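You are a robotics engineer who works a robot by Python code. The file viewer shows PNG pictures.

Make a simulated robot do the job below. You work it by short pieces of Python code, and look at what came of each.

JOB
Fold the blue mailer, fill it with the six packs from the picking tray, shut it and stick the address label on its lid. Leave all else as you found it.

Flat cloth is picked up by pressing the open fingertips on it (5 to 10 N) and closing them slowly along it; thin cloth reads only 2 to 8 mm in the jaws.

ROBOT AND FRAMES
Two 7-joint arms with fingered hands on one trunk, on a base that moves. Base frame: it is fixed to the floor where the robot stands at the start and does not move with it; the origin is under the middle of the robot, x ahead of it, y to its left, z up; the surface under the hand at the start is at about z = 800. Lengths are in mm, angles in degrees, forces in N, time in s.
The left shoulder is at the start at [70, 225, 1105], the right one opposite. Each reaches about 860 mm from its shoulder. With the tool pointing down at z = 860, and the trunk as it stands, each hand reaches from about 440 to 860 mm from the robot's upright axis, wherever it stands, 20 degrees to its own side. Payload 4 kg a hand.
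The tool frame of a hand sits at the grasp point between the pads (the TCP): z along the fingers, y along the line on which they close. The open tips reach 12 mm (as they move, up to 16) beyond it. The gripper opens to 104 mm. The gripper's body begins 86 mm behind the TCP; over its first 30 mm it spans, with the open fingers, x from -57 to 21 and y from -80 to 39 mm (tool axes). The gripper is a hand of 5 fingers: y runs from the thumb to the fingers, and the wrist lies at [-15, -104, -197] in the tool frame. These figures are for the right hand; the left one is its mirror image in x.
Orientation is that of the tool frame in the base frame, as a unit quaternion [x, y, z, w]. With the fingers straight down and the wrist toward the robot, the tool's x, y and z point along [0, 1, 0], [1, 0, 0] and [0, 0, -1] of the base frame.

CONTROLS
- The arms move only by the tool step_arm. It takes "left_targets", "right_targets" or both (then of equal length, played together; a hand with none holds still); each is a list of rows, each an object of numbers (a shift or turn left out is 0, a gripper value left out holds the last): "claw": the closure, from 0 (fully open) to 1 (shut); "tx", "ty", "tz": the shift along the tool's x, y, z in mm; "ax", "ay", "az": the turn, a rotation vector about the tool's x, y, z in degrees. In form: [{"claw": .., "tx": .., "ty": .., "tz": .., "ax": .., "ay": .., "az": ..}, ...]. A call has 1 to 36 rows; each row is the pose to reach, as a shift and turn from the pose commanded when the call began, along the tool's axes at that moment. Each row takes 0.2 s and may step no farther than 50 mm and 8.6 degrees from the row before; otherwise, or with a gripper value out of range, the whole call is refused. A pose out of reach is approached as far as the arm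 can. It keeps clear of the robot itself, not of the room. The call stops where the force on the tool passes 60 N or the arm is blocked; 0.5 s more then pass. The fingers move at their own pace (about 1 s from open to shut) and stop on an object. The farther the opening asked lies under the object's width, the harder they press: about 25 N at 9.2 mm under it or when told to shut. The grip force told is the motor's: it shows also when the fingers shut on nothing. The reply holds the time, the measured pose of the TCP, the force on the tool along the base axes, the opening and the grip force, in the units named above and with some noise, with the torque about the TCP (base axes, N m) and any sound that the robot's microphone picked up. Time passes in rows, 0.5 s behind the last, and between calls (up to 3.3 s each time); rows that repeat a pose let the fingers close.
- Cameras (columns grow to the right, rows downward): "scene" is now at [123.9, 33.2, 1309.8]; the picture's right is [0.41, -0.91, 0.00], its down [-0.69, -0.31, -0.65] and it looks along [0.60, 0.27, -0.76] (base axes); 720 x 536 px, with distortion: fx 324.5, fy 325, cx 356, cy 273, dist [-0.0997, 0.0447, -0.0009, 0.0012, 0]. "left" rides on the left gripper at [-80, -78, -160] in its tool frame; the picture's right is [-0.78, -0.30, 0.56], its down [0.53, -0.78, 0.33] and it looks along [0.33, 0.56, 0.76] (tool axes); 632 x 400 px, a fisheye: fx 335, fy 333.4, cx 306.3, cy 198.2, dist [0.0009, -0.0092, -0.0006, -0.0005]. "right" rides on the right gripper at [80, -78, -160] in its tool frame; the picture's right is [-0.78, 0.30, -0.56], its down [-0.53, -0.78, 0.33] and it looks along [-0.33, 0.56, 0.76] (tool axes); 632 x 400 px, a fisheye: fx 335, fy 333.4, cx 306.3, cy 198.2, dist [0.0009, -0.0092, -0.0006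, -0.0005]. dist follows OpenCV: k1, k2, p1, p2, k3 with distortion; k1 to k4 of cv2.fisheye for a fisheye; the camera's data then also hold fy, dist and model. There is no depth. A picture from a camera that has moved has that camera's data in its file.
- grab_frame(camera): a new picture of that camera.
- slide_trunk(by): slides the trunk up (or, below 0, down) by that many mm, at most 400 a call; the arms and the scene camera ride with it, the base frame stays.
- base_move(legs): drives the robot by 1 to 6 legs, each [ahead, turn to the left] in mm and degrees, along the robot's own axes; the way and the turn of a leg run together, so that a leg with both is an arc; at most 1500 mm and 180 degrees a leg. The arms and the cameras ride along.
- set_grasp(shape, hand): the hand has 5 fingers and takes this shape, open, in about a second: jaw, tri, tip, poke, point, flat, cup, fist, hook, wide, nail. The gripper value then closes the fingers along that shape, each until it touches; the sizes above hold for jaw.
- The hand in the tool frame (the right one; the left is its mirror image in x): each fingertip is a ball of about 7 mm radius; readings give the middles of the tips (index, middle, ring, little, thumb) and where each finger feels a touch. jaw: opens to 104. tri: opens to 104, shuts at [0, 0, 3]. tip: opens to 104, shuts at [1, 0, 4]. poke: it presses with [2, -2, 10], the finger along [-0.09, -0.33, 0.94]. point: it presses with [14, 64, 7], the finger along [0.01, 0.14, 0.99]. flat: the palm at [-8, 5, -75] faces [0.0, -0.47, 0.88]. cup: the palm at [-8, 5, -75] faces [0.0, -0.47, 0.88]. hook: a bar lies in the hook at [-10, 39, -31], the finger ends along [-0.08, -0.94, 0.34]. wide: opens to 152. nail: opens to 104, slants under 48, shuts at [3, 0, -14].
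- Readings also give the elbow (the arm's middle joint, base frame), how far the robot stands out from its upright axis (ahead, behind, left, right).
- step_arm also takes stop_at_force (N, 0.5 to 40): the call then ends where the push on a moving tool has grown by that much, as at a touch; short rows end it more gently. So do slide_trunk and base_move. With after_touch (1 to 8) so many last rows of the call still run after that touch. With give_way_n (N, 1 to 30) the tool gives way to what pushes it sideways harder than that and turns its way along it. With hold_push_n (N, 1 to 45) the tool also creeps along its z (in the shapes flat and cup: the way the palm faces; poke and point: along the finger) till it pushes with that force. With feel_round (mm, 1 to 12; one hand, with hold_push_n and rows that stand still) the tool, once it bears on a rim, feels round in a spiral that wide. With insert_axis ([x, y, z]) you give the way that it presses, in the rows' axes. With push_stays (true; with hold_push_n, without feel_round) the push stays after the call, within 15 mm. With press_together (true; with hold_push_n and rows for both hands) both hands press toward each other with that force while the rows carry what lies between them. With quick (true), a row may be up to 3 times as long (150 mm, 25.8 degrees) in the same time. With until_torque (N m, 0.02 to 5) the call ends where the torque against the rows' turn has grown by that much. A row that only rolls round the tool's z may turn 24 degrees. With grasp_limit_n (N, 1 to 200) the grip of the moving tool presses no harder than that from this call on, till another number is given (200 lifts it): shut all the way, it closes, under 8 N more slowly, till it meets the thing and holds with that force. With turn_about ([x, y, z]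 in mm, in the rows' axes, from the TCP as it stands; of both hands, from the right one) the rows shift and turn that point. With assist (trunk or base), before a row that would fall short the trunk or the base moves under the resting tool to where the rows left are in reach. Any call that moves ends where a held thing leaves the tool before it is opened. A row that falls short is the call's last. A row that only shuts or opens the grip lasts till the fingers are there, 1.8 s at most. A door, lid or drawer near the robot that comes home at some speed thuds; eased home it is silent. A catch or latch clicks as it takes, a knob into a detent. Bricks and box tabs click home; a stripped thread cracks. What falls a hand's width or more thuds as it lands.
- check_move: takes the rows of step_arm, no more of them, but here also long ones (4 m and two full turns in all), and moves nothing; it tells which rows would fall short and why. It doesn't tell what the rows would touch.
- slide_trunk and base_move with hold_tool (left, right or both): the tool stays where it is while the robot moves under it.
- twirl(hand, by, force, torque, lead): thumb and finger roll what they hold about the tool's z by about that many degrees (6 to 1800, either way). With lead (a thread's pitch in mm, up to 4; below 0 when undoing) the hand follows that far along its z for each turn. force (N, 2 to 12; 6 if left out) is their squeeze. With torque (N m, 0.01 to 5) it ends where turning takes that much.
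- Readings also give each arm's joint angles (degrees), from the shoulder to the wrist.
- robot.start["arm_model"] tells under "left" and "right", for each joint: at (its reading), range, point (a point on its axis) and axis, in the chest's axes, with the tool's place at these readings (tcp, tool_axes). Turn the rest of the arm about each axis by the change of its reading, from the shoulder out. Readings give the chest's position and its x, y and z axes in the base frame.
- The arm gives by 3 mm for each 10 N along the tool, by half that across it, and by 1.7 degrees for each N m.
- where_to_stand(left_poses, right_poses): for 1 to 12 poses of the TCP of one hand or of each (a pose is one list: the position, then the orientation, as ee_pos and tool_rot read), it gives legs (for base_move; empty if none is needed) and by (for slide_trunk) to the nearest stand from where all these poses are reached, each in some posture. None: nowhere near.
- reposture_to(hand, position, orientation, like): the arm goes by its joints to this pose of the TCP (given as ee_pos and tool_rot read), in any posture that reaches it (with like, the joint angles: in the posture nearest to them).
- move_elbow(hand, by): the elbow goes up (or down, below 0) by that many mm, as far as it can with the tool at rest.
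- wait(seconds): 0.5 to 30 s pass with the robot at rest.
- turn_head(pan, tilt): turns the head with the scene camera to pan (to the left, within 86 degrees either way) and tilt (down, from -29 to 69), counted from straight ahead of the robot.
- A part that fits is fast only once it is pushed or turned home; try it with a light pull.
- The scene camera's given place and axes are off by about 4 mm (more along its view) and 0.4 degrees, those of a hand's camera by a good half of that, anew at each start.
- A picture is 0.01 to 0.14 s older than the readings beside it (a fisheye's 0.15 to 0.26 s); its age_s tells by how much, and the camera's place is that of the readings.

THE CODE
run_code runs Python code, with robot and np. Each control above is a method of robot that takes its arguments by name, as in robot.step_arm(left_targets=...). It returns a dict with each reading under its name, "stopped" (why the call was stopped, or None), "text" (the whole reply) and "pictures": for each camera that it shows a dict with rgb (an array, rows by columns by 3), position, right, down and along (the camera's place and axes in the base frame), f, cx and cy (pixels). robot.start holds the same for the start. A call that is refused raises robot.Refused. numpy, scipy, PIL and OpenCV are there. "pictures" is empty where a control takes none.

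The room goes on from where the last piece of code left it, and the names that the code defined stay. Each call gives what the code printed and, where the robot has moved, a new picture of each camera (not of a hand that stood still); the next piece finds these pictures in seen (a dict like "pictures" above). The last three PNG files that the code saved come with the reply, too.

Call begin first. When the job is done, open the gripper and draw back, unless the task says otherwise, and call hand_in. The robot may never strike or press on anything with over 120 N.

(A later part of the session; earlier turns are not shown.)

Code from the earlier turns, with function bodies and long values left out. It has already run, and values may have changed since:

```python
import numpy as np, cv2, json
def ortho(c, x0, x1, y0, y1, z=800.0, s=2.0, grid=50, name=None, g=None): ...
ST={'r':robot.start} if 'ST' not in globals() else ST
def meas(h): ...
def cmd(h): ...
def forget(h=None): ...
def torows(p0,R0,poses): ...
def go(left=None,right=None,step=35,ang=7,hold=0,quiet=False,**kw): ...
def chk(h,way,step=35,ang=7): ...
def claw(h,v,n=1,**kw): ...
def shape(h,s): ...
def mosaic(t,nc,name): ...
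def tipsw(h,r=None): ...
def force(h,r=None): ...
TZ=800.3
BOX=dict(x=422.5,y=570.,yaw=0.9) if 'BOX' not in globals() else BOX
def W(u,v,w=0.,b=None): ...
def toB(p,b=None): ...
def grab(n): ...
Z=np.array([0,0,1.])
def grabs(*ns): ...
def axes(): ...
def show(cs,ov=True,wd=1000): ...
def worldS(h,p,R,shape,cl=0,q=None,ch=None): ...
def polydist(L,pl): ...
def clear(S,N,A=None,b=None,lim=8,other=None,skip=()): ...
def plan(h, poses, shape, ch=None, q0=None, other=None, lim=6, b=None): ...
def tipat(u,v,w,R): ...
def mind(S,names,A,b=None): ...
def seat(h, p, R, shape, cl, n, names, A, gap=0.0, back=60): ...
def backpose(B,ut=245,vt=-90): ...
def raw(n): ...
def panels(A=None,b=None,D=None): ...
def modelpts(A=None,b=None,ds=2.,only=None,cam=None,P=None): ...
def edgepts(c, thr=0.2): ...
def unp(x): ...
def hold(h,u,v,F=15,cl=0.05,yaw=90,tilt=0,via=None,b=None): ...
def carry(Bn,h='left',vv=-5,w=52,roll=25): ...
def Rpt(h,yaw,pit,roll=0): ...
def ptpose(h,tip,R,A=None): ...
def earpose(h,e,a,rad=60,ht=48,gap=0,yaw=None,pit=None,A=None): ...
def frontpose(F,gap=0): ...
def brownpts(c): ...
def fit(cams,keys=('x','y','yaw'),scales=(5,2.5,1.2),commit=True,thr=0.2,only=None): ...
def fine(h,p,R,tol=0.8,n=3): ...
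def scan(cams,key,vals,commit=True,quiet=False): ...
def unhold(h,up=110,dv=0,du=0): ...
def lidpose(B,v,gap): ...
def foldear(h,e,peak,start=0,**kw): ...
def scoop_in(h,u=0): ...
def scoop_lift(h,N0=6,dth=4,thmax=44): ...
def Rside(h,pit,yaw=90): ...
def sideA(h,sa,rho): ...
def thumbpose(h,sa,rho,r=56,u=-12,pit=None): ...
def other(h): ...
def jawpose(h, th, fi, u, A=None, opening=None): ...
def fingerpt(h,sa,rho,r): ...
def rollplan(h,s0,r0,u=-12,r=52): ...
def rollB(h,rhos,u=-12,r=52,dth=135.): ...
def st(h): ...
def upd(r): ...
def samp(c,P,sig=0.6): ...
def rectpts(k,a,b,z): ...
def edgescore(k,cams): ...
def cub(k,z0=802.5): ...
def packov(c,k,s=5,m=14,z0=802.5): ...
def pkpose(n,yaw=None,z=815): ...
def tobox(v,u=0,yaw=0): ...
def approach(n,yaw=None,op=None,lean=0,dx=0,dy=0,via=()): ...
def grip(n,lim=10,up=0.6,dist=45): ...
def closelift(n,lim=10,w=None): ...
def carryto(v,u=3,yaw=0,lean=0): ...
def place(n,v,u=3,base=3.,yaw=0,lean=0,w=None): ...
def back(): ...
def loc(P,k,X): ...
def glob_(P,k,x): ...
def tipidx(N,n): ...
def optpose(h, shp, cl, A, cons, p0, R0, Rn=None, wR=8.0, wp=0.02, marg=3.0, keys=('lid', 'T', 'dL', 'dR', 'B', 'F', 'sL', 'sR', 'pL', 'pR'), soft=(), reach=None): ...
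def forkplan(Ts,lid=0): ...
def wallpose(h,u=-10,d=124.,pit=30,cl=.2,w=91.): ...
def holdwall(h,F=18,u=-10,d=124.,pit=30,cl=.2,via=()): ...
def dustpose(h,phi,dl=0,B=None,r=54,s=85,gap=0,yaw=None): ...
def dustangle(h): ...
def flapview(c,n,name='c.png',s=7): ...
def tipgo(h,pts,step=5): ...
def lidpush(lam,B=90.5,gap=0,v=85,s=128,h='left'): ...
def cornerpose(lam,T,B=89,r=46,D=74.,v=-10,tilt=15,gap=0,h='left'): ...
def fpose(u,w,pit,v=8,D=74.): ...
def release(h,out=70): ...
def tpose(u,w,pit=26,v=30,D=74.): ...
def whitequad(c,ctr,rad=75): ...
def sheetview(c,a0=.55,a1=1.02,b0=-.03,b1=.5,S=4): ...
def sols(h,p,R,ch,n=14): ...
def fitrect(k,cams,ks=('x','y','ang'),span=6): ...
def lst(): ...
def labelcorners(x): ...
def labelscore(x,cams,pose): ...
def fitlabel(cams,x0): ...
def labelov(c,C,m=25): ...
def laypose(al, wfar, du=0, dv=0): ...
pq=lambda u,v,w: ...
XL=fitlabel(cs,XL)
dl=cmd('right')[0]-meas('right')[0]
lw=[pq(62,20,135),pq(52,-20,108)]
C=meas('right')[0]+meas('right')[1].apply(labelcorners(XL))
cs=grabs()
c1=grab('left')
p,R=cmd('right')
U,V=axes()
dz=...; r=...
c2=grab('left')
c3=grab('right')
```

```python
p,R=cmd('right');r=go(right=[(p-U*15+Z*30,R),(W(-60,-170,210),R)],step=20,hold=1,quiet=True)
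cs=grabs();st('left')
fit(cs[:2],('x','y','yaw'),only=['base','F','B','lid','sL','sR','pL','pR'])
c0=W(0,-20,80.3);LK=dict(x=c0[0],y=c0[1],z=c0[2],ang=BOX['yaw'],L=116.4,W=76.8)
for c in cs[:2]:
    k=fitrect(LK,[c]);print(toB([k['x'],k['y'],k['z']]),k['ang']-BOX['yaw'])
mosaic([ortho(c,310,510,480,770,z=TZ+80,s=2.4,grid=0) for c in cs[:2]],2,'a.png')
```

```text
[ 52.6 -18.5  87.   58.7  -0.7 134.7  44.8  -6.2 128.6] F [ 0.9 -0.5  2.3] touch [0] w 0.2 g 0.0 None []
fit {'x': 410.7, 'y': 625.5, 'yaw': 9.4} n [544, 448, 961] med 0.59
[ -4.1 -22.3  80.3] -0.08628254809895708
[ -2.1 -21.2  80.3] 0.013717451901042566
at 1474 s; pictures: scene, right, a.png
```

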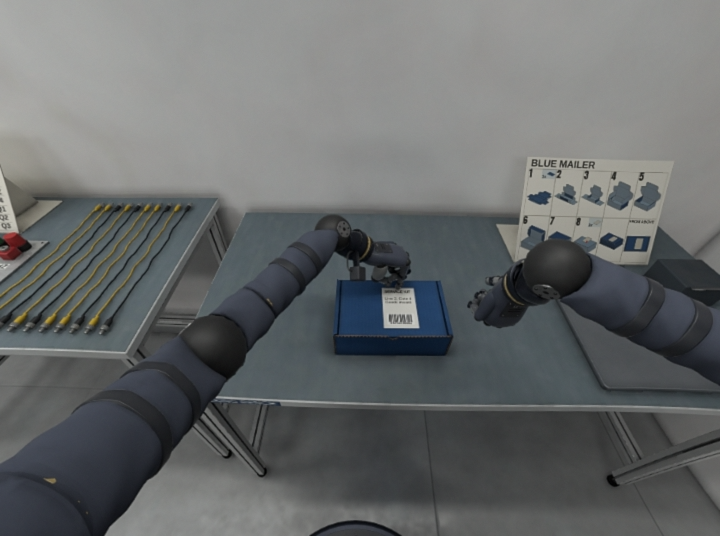

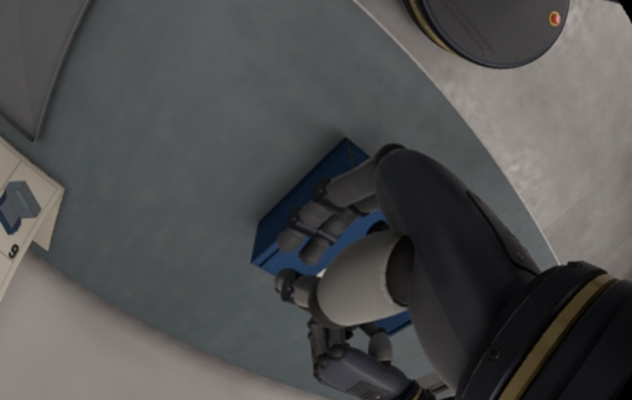

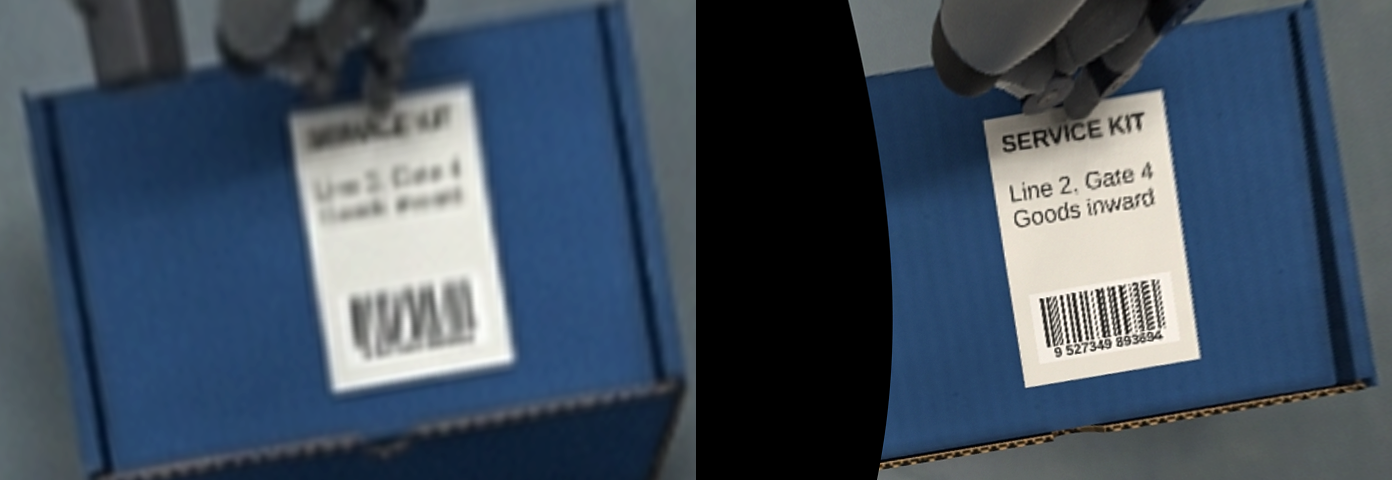

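```python
def lift_left(dz=14):
    for i in range(3):
        forget('left');p,R=meas('left');r=go(left=[(p+Z*dz,R)],step=7,hold=1,quiet=True);forget('left')
        if toB(tipsw('left'))[0][2]>94: return True
    return False
def pressat(u,v,F=10,n=10):
    r=go(left=[pq(u,v,99)],step=15,hold=1,quiet=True)
    p,R=cmd('left');r=upd(robot.step_arm(left_targets=torows(p,R,[(p-Z*z,R) for z in np.arange(3,22,3)]),stop_at_force=2.5));forget('left')
    if not r['stopped']: print('no touch');return False
    r=go(left=[cmd('left')],hold=n,hold_push_n=F,quiet=True,insert_axis=R.inv().apply(-Z).tolist())
    print((u,v),toB(tipsw('left'))[0],force('left'),r['left_wrist_force']);return lift_left(20)
ok=lift_left()
for u,v in [(-3,-23),(42,-23),(-48,-23)]:
    if not ok: break
    ok=pressat(u,v)
print(ok)
```

```text
(-3, -23) [ -2.3 -18.8  84.4] [-0.8  1.9  9. ] [-1.1, 3.2, 10.5]
(42, -23) [ 40.  -16.1  84.5] [ 2.1 -2.2  8.6] [1.8, -2.4, 7.2]
(-48, -23) [-49.4 -20.3  83.6] [-0.6  0.4  8.9] [-0.8, 0.8, 8.6]
True
at 1495 s; pictures: scene, left
```

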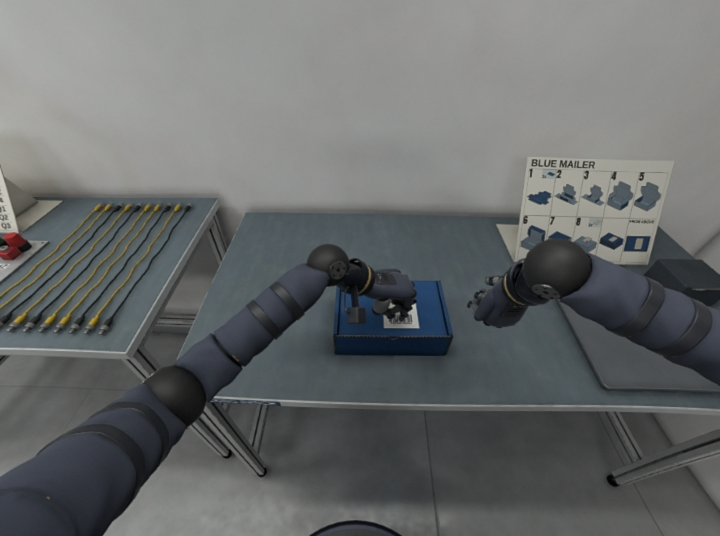

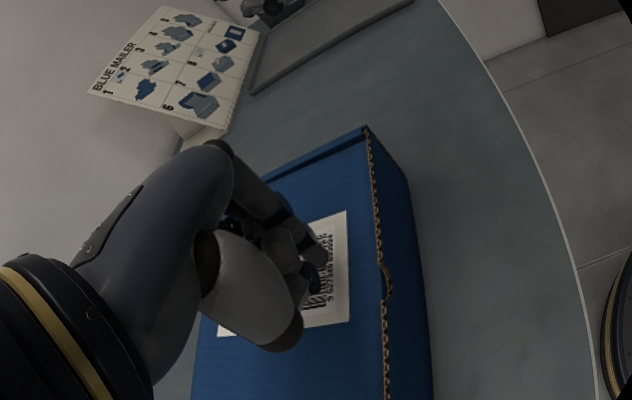

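```python
for u,v in [(-48,3),(-48,-52),(-3,-52),(43,-53),(43,1),(-3,3)]:
    if not ok: break
    ok=pressat(u,v,n=9)
print(ok)
go(left=[pq(10,0,140),pq(20,90,175)],step=20,hold=2,quiet=True)
cs=grabs();fit(cs[:2],('x','y','yaw','B','F','lid'),only=['base','F','B','lid','sL','sR','pL','pR'])
c0=W(0,-20,80.3);LK.update(x=c0[0],y=c0[1],z=c0[2],ang=BOX['yaw'])
for c in cs[:2]:
    k=fitrect(LK,[c]);print(toB([k['x'],k['y'],k['z']]),k['ang']-BOX['yaw'])
mosaic([ortho(c,310,520,480,770,z=TZ+80,s=2.4,grid=0) for c in cs[:2]],2,'a.png')
```

```text
(-48, 3) [-49.3   6.8  84. ] [-1.3  1.   8.9] [-1.3, 1.8, 11.3]
(-48, -52) [-50.  -49.2  83. ] [ 0.1 -0.1  8.3] [-0.7, 0.8, 10.7]
(-3, -52) [ -3.4 -46.7  84.6] [-0.9  1.   9.1] [-1.5, 2.5, 8.5]
(43, -53) [ 42.1 -48.9  86.5] [0.1 0.4 9. ] [-0.6, 0.9, 10.7]
(43, 1) [43.1  7.1 84. ] [-0.3  1.6  9. ] [-1.4, 2.9, 9.4]
(-3, 3) [-4.7  7.5 85.1] [-0.6  0.2  9. ] [-1.0, 0.6, 9.6]
True
fit {'x': 410.2, 'y': 623.4, 'yaw': 9.3, 'B': 89.7, 'F': 88.2, 'lid': 92.4} n [581, 642, 737] med 0.26
[ -4.4 -20.5  80.3] -0.036620150625156
[ -2.5 -16.4  80.3] -0.7366201506251571
at 1538 s; pictures: scene, left, a.png
```

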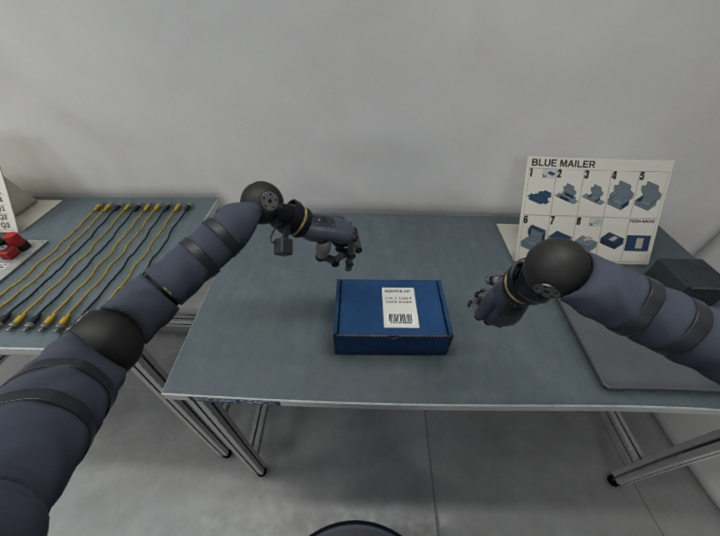

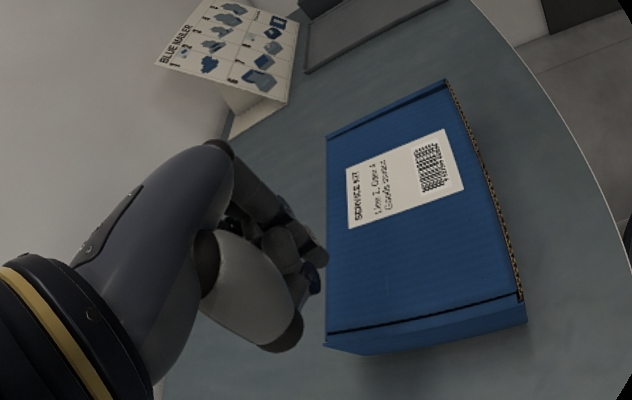

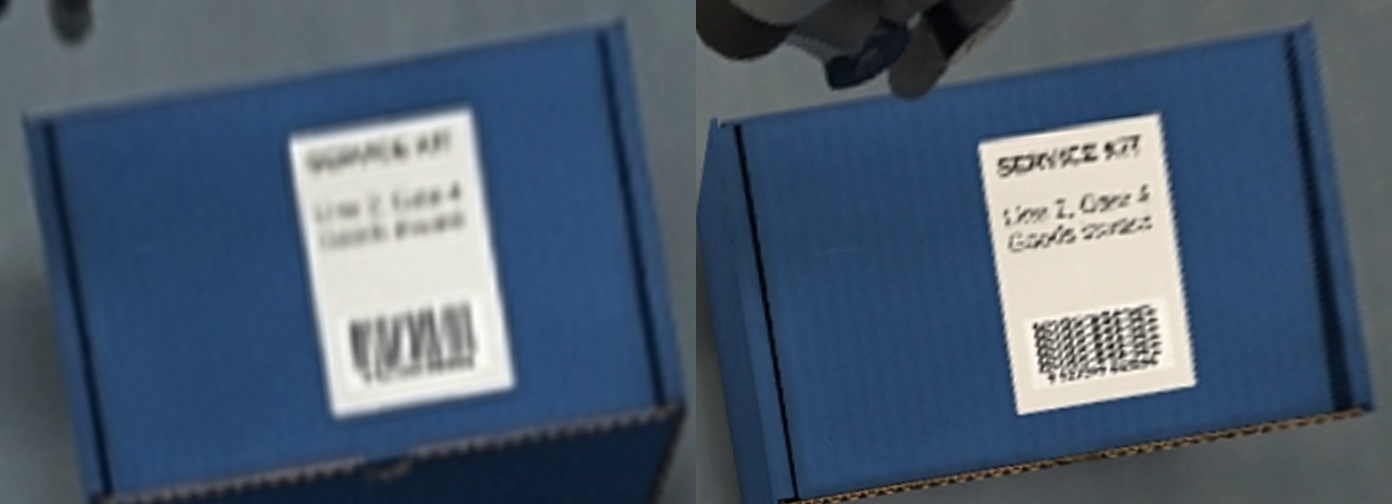

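```python
def labpos():
    cs=grabs();k=fitrect(LK,[cs[0]],span=4);return toB([k['x'],k['y'],k['z']]),k['ang']-BOX['yaw'],cs
b0=labpos();s0_=b0[2][0]['rgb'].copy();print(b0[:2])
go(left=[pq(-10,-22,140),pq(-10,-22,99)],step=20,hold=1,quiet=True)
p,R=cmd('left');r=upd(robot.step_arm(left_targets=torows(p,R,[(p-Z*z,R) for z in np.arange(3,22,3)]),stop_at_force=2));forget('left')
ia=R.inv().apply(-Z).tolist();U,V=axes()
r=go(left=[cmd('left')],hold=4,hold_push_n=4,quiet=True,insert_axis=ia);st('left')
p,R=cmd('left');r=go(left=[(p+U*10,R)],step=1.5,hold=1,hold_push_n=4,quiet=True,insert_axis=ia);st('left')
print(lift_left(20));go(left=[pq(10,0,140),pq(20,90,175)],step=20,hold=2,quiet=True)
b1=labpos();print(b1[:2]);fit(b1[2][:1],('x','y','yaw'),commit=False,only=['base','F','B','lid','sL','sR','pL','pR'])
mosaic([ortho(b[2][0],310,520,480,770,z=TZ+80,s=2.4,grid=0) for b in (b0,b1)],2,'a.png')
```

```text
(array([ -4.4, -20.5,  80.3]), -0.036620150625156)
[ -9.5 -17.4  84.2  -2.8  -1.7 132.2 -17.3  -7.8 126.8] F [-0.1 -0.   2.8] touch [0] w 0.2 g 0.0 None []
[ -0.1 -17.   84.7   6.7  -1.4 132.8  -7.8  -7.5 127.4] F [-1.1 -0.8  4.9] touch [0] w 0.2 g 0.0 None []
True
(array([ -3.7, -20.5,  80.3]), -0.13662015062515742)
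fit {'x': 410.3, 'y': 622.4, 'yaw': 9.4} n [569] med 0.34
at 1548 s; pictures: scene, left, a.png
```

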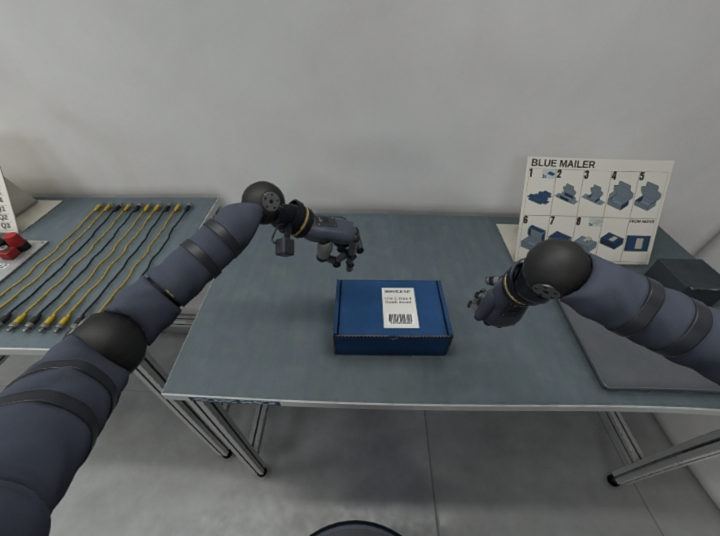

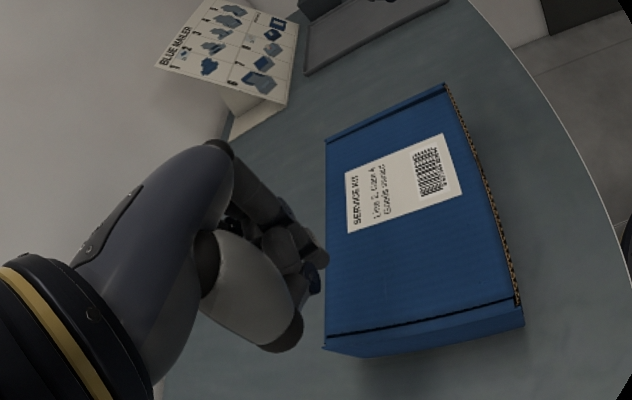

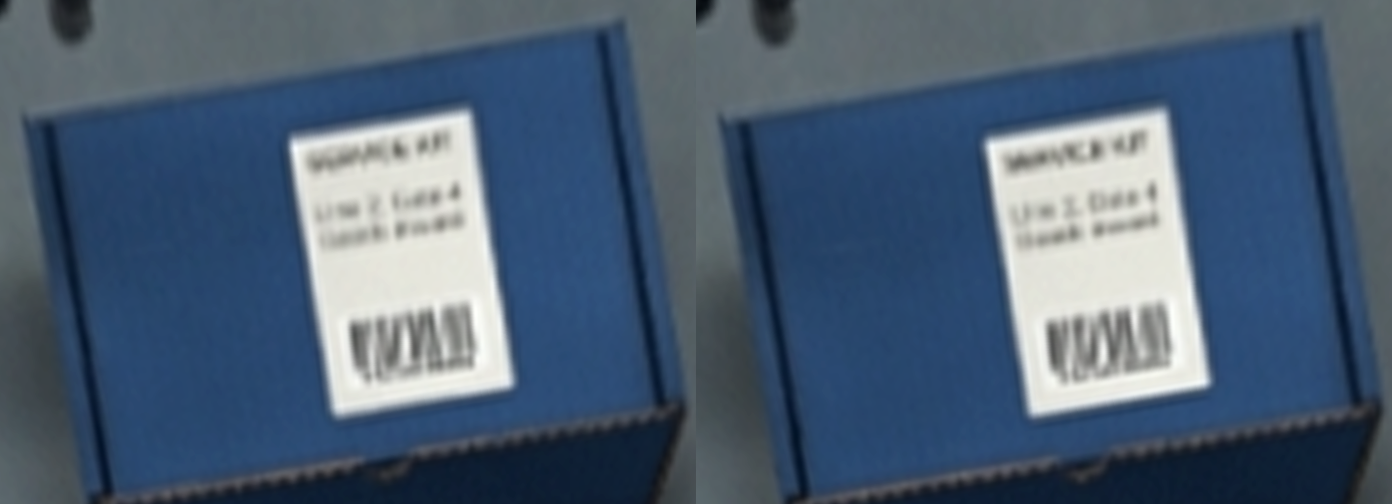

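```python
import inspect
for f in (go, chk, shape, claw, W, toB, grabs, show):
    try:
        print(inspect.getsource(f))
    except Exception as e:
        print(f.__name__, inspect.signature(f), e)
print(BOX)
for h in ('left','right'):
    print(h, cmd[h] if isinstance(cmd,dict) else cmd(h))
```

```text
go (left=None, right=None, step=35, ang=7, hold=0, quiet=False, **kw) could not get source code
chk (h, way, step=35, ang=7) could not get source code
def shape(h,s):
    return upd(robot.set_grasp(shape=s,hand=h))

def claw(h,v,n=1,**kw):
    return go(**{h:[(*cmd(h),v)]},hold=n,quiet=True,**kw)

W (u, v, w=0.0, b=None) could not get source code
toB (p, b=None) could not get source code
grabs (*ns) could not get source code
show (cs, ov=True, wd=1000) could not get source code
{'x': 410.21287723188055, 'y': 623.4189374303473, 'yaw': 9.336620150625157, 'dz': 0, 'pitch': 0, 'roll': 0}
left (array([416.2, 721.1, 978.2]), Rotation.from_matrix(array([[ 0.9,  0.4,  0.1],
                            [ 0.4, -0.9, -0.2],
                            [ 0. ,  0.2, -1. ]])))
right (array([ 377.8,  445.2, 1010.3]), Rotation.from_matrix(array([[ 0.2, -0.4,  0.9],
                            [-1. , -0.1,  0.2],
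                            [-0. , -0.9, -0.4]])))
at 1548 s; pictures: none, as the robot has not moved
```

```python
pl,Rl=cmd('left'); pr,Rr=cmd('right')
print(toB(pl),toB(pr))
wl=[(W(20,90,215),Rl),(W(20,260,250),Rl)]
wr=[(W(-60,-200,250),Rr),(W(-60,-290,270),Rr)]
print(chk('left',wl))
print(chk('right',wr))
```

```text
[ 21.7  95.4 177.9] [ -60.9 -170.6  210. ]
every row is in reach
left fingertips at the last pose, as now bent (base frame): [[386.0, 882.0, 1048.0], [390.0, 900.0, 1096.0], [403.0, 910.0, 1104.0], [413.0, 919.0, 1110.0], [377.0, 891.0, 1091.0]]
every row is in reach
right fingertips at the last pose, as now bent (base frame): [[398.0, 317.0, 1056.0], [395.0, 334.0, 1057.0], [347.0, 341.0, 1099.0], [339.0, 351.0, 1103.0], [405.0, 327.0, 1078.0]]
at 1548 s; pictures: scene
```

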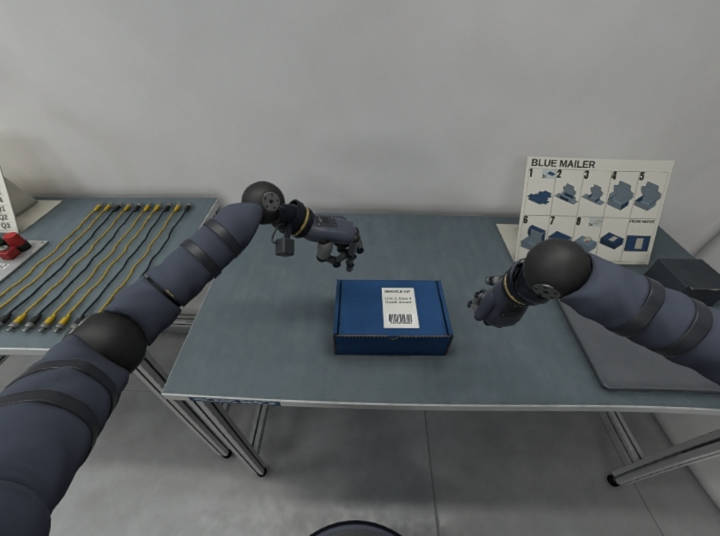

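```python
r=go(left=wl,right=wr,step=25)
print(r['stopped'])
r=shape('left','jaw'); print(r['stopped'])
r=shape('right','jaw'); print(r['stopped'])
r=robot.wait(seconds=5)
print(r['text'])
```

```text
t=1550.5 stopped=None
  left p=[ 387.1  886.7 1051.2] F=[ 0.2 -0.9  0.2] w=0.2 g=0.1
  right p=[ 397.5  325.3 1068.3] F=[ 0.6 -0.1  0.2] w=7.8 g=0.0
  | left joints allow a turn about the tool's z of: [70.0, -230.0]
  | right joints allow a turn about the tool's z of: [90.0, -70.0]
None
None
None
clock: 1557.4
left_ee_pos: [387.5, 886.3, 1051.0]
left_tool_rot: [0.972, 0.21, 0.023, 0.103]
left_wrist_force: [-0.5, 0.3, -0.3]
left_mean force: [-0.02, 0.11, -0.04]
left_ft_torque: [-0.01, 0.01, -0.02]
left_gripper_width: 99.1
left_gripper_force: 0.0
left_shape: jaw
left_fingertips: [[-6.2, 58.3, 3.8], [10.2, 59.6, 3.9], [27.2, 59.0, -0.4], [43.4, 57.2, -18.7], [0.2, -58.7, 2.1]]
left_joint angles: [63.8, 38.9, -44.6, 74.3, 99.5, -77.9, -50.4]
left_elbow: [52.5, 1068.4, 1127.9]
right_ee_pos: [397.7, 325.3, 1068.0]
right_tool_rot: [0.646, -0.543, 0.336, -0.419]
right_wrist_force: [-0.3, 0.6, 0.1]
right_mean force: [0.01, 0.02, -0.1]
right_ft_torque: [0.0, -0.01, 0.01]
right_gripper_width: 104.0
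right_gripper_force: 0.1
right_shape: jaw
right_fingertips: [[5.9, 58.2, 3.2], [-11.0, 59.0, 4.1], [-27.9, 58.7, 0.9], [-41.9, 55.4, -18.2], [0.1, -59.8, 2.6]]
right_joint angles: [57.3, 77.0, -50.7, 120.0, 70.7, -77.4, -139.8]
right_elbow: [52.4, 90.9, 1194.2]
trunk travel left (down, up): [-727.0, 213.0]
robot x, y, heading: [-189.0, 602.7, 9.6]
stands out: [680.0, 270.0, 499.0, 617.0]
chest position: [-189.6, 601.0, 1232.5]
chest axes: [[0.9858, 0.1681, -0.0002], [-0.1681, 0.9858, 0.0001], [0.0002, 0.0, 1.0]]
head pan, tilt: [-0.1, 45.0]
at 1557 s; pictures: scene, right, left
```

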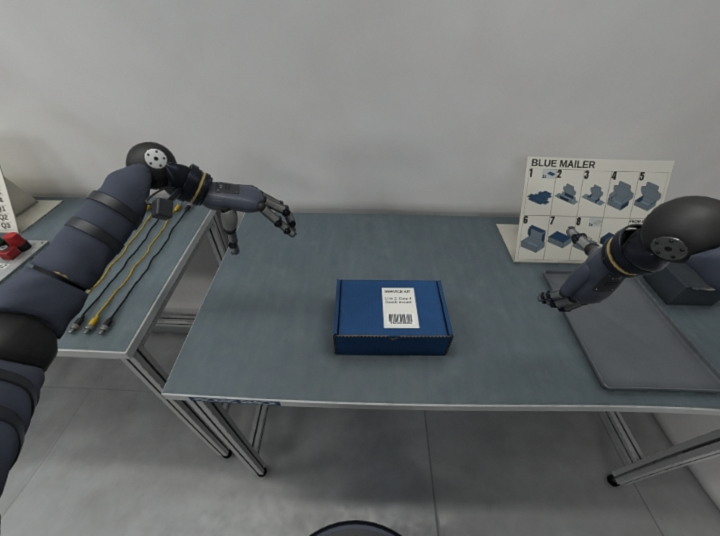

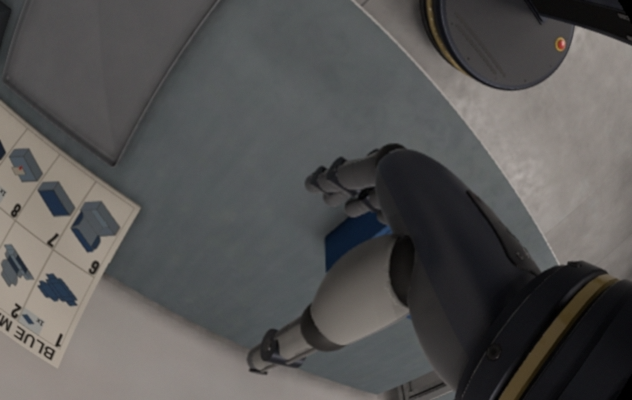

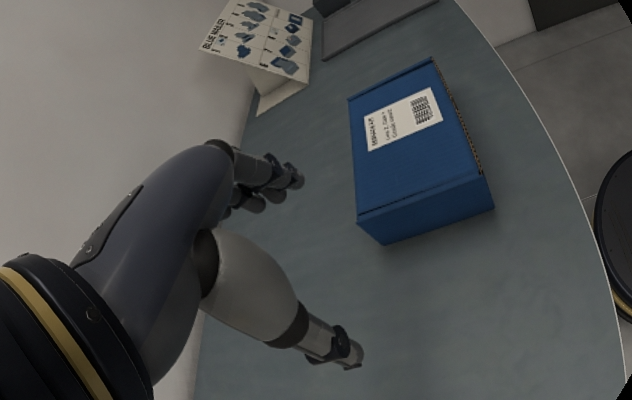

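```python
from PIL import Image
robot.wait(seconds=10)
a=robot.grab_frame(camera='scene')['pictures']['scene']['rgb']
b=robot.grab_frame(camera='left')['pictures']['left']['rgb']
A=Image.fromarray(a[260:375,315:475]).resize((800,575),Image.LANCZOS)
B=Image.fromarray(b[45:260,325:515]).resize((508,575),Image.LANCZOS)
im=Image.new('RGB',(1308,575)); im.paste(A,(0,0)); im.paste(B,(800,0)); im.save('final.png')
```

```text
at 1567 s; pictures: scene, final.png
```

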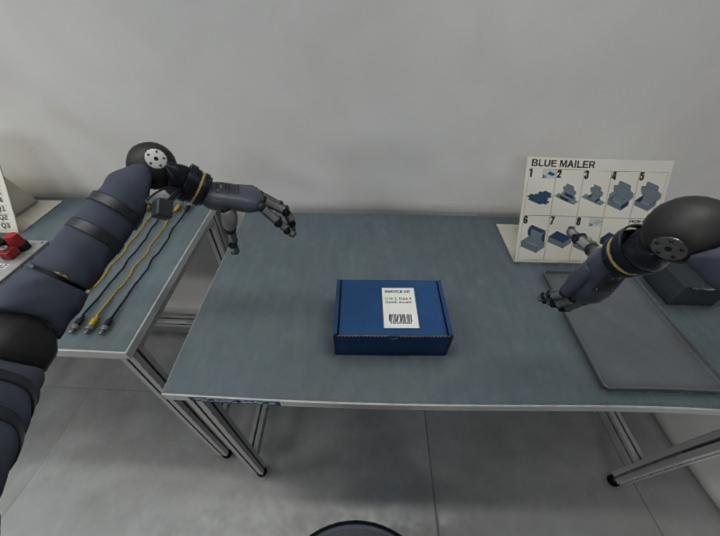

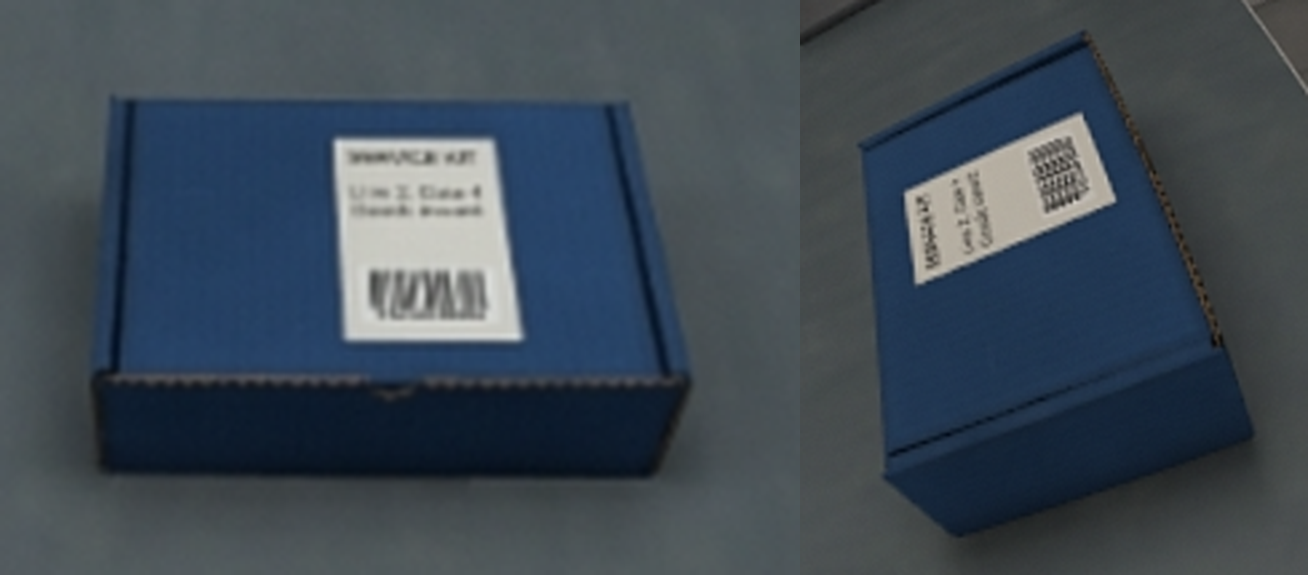

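Request:
hand_in()

```text
Handed in.
```

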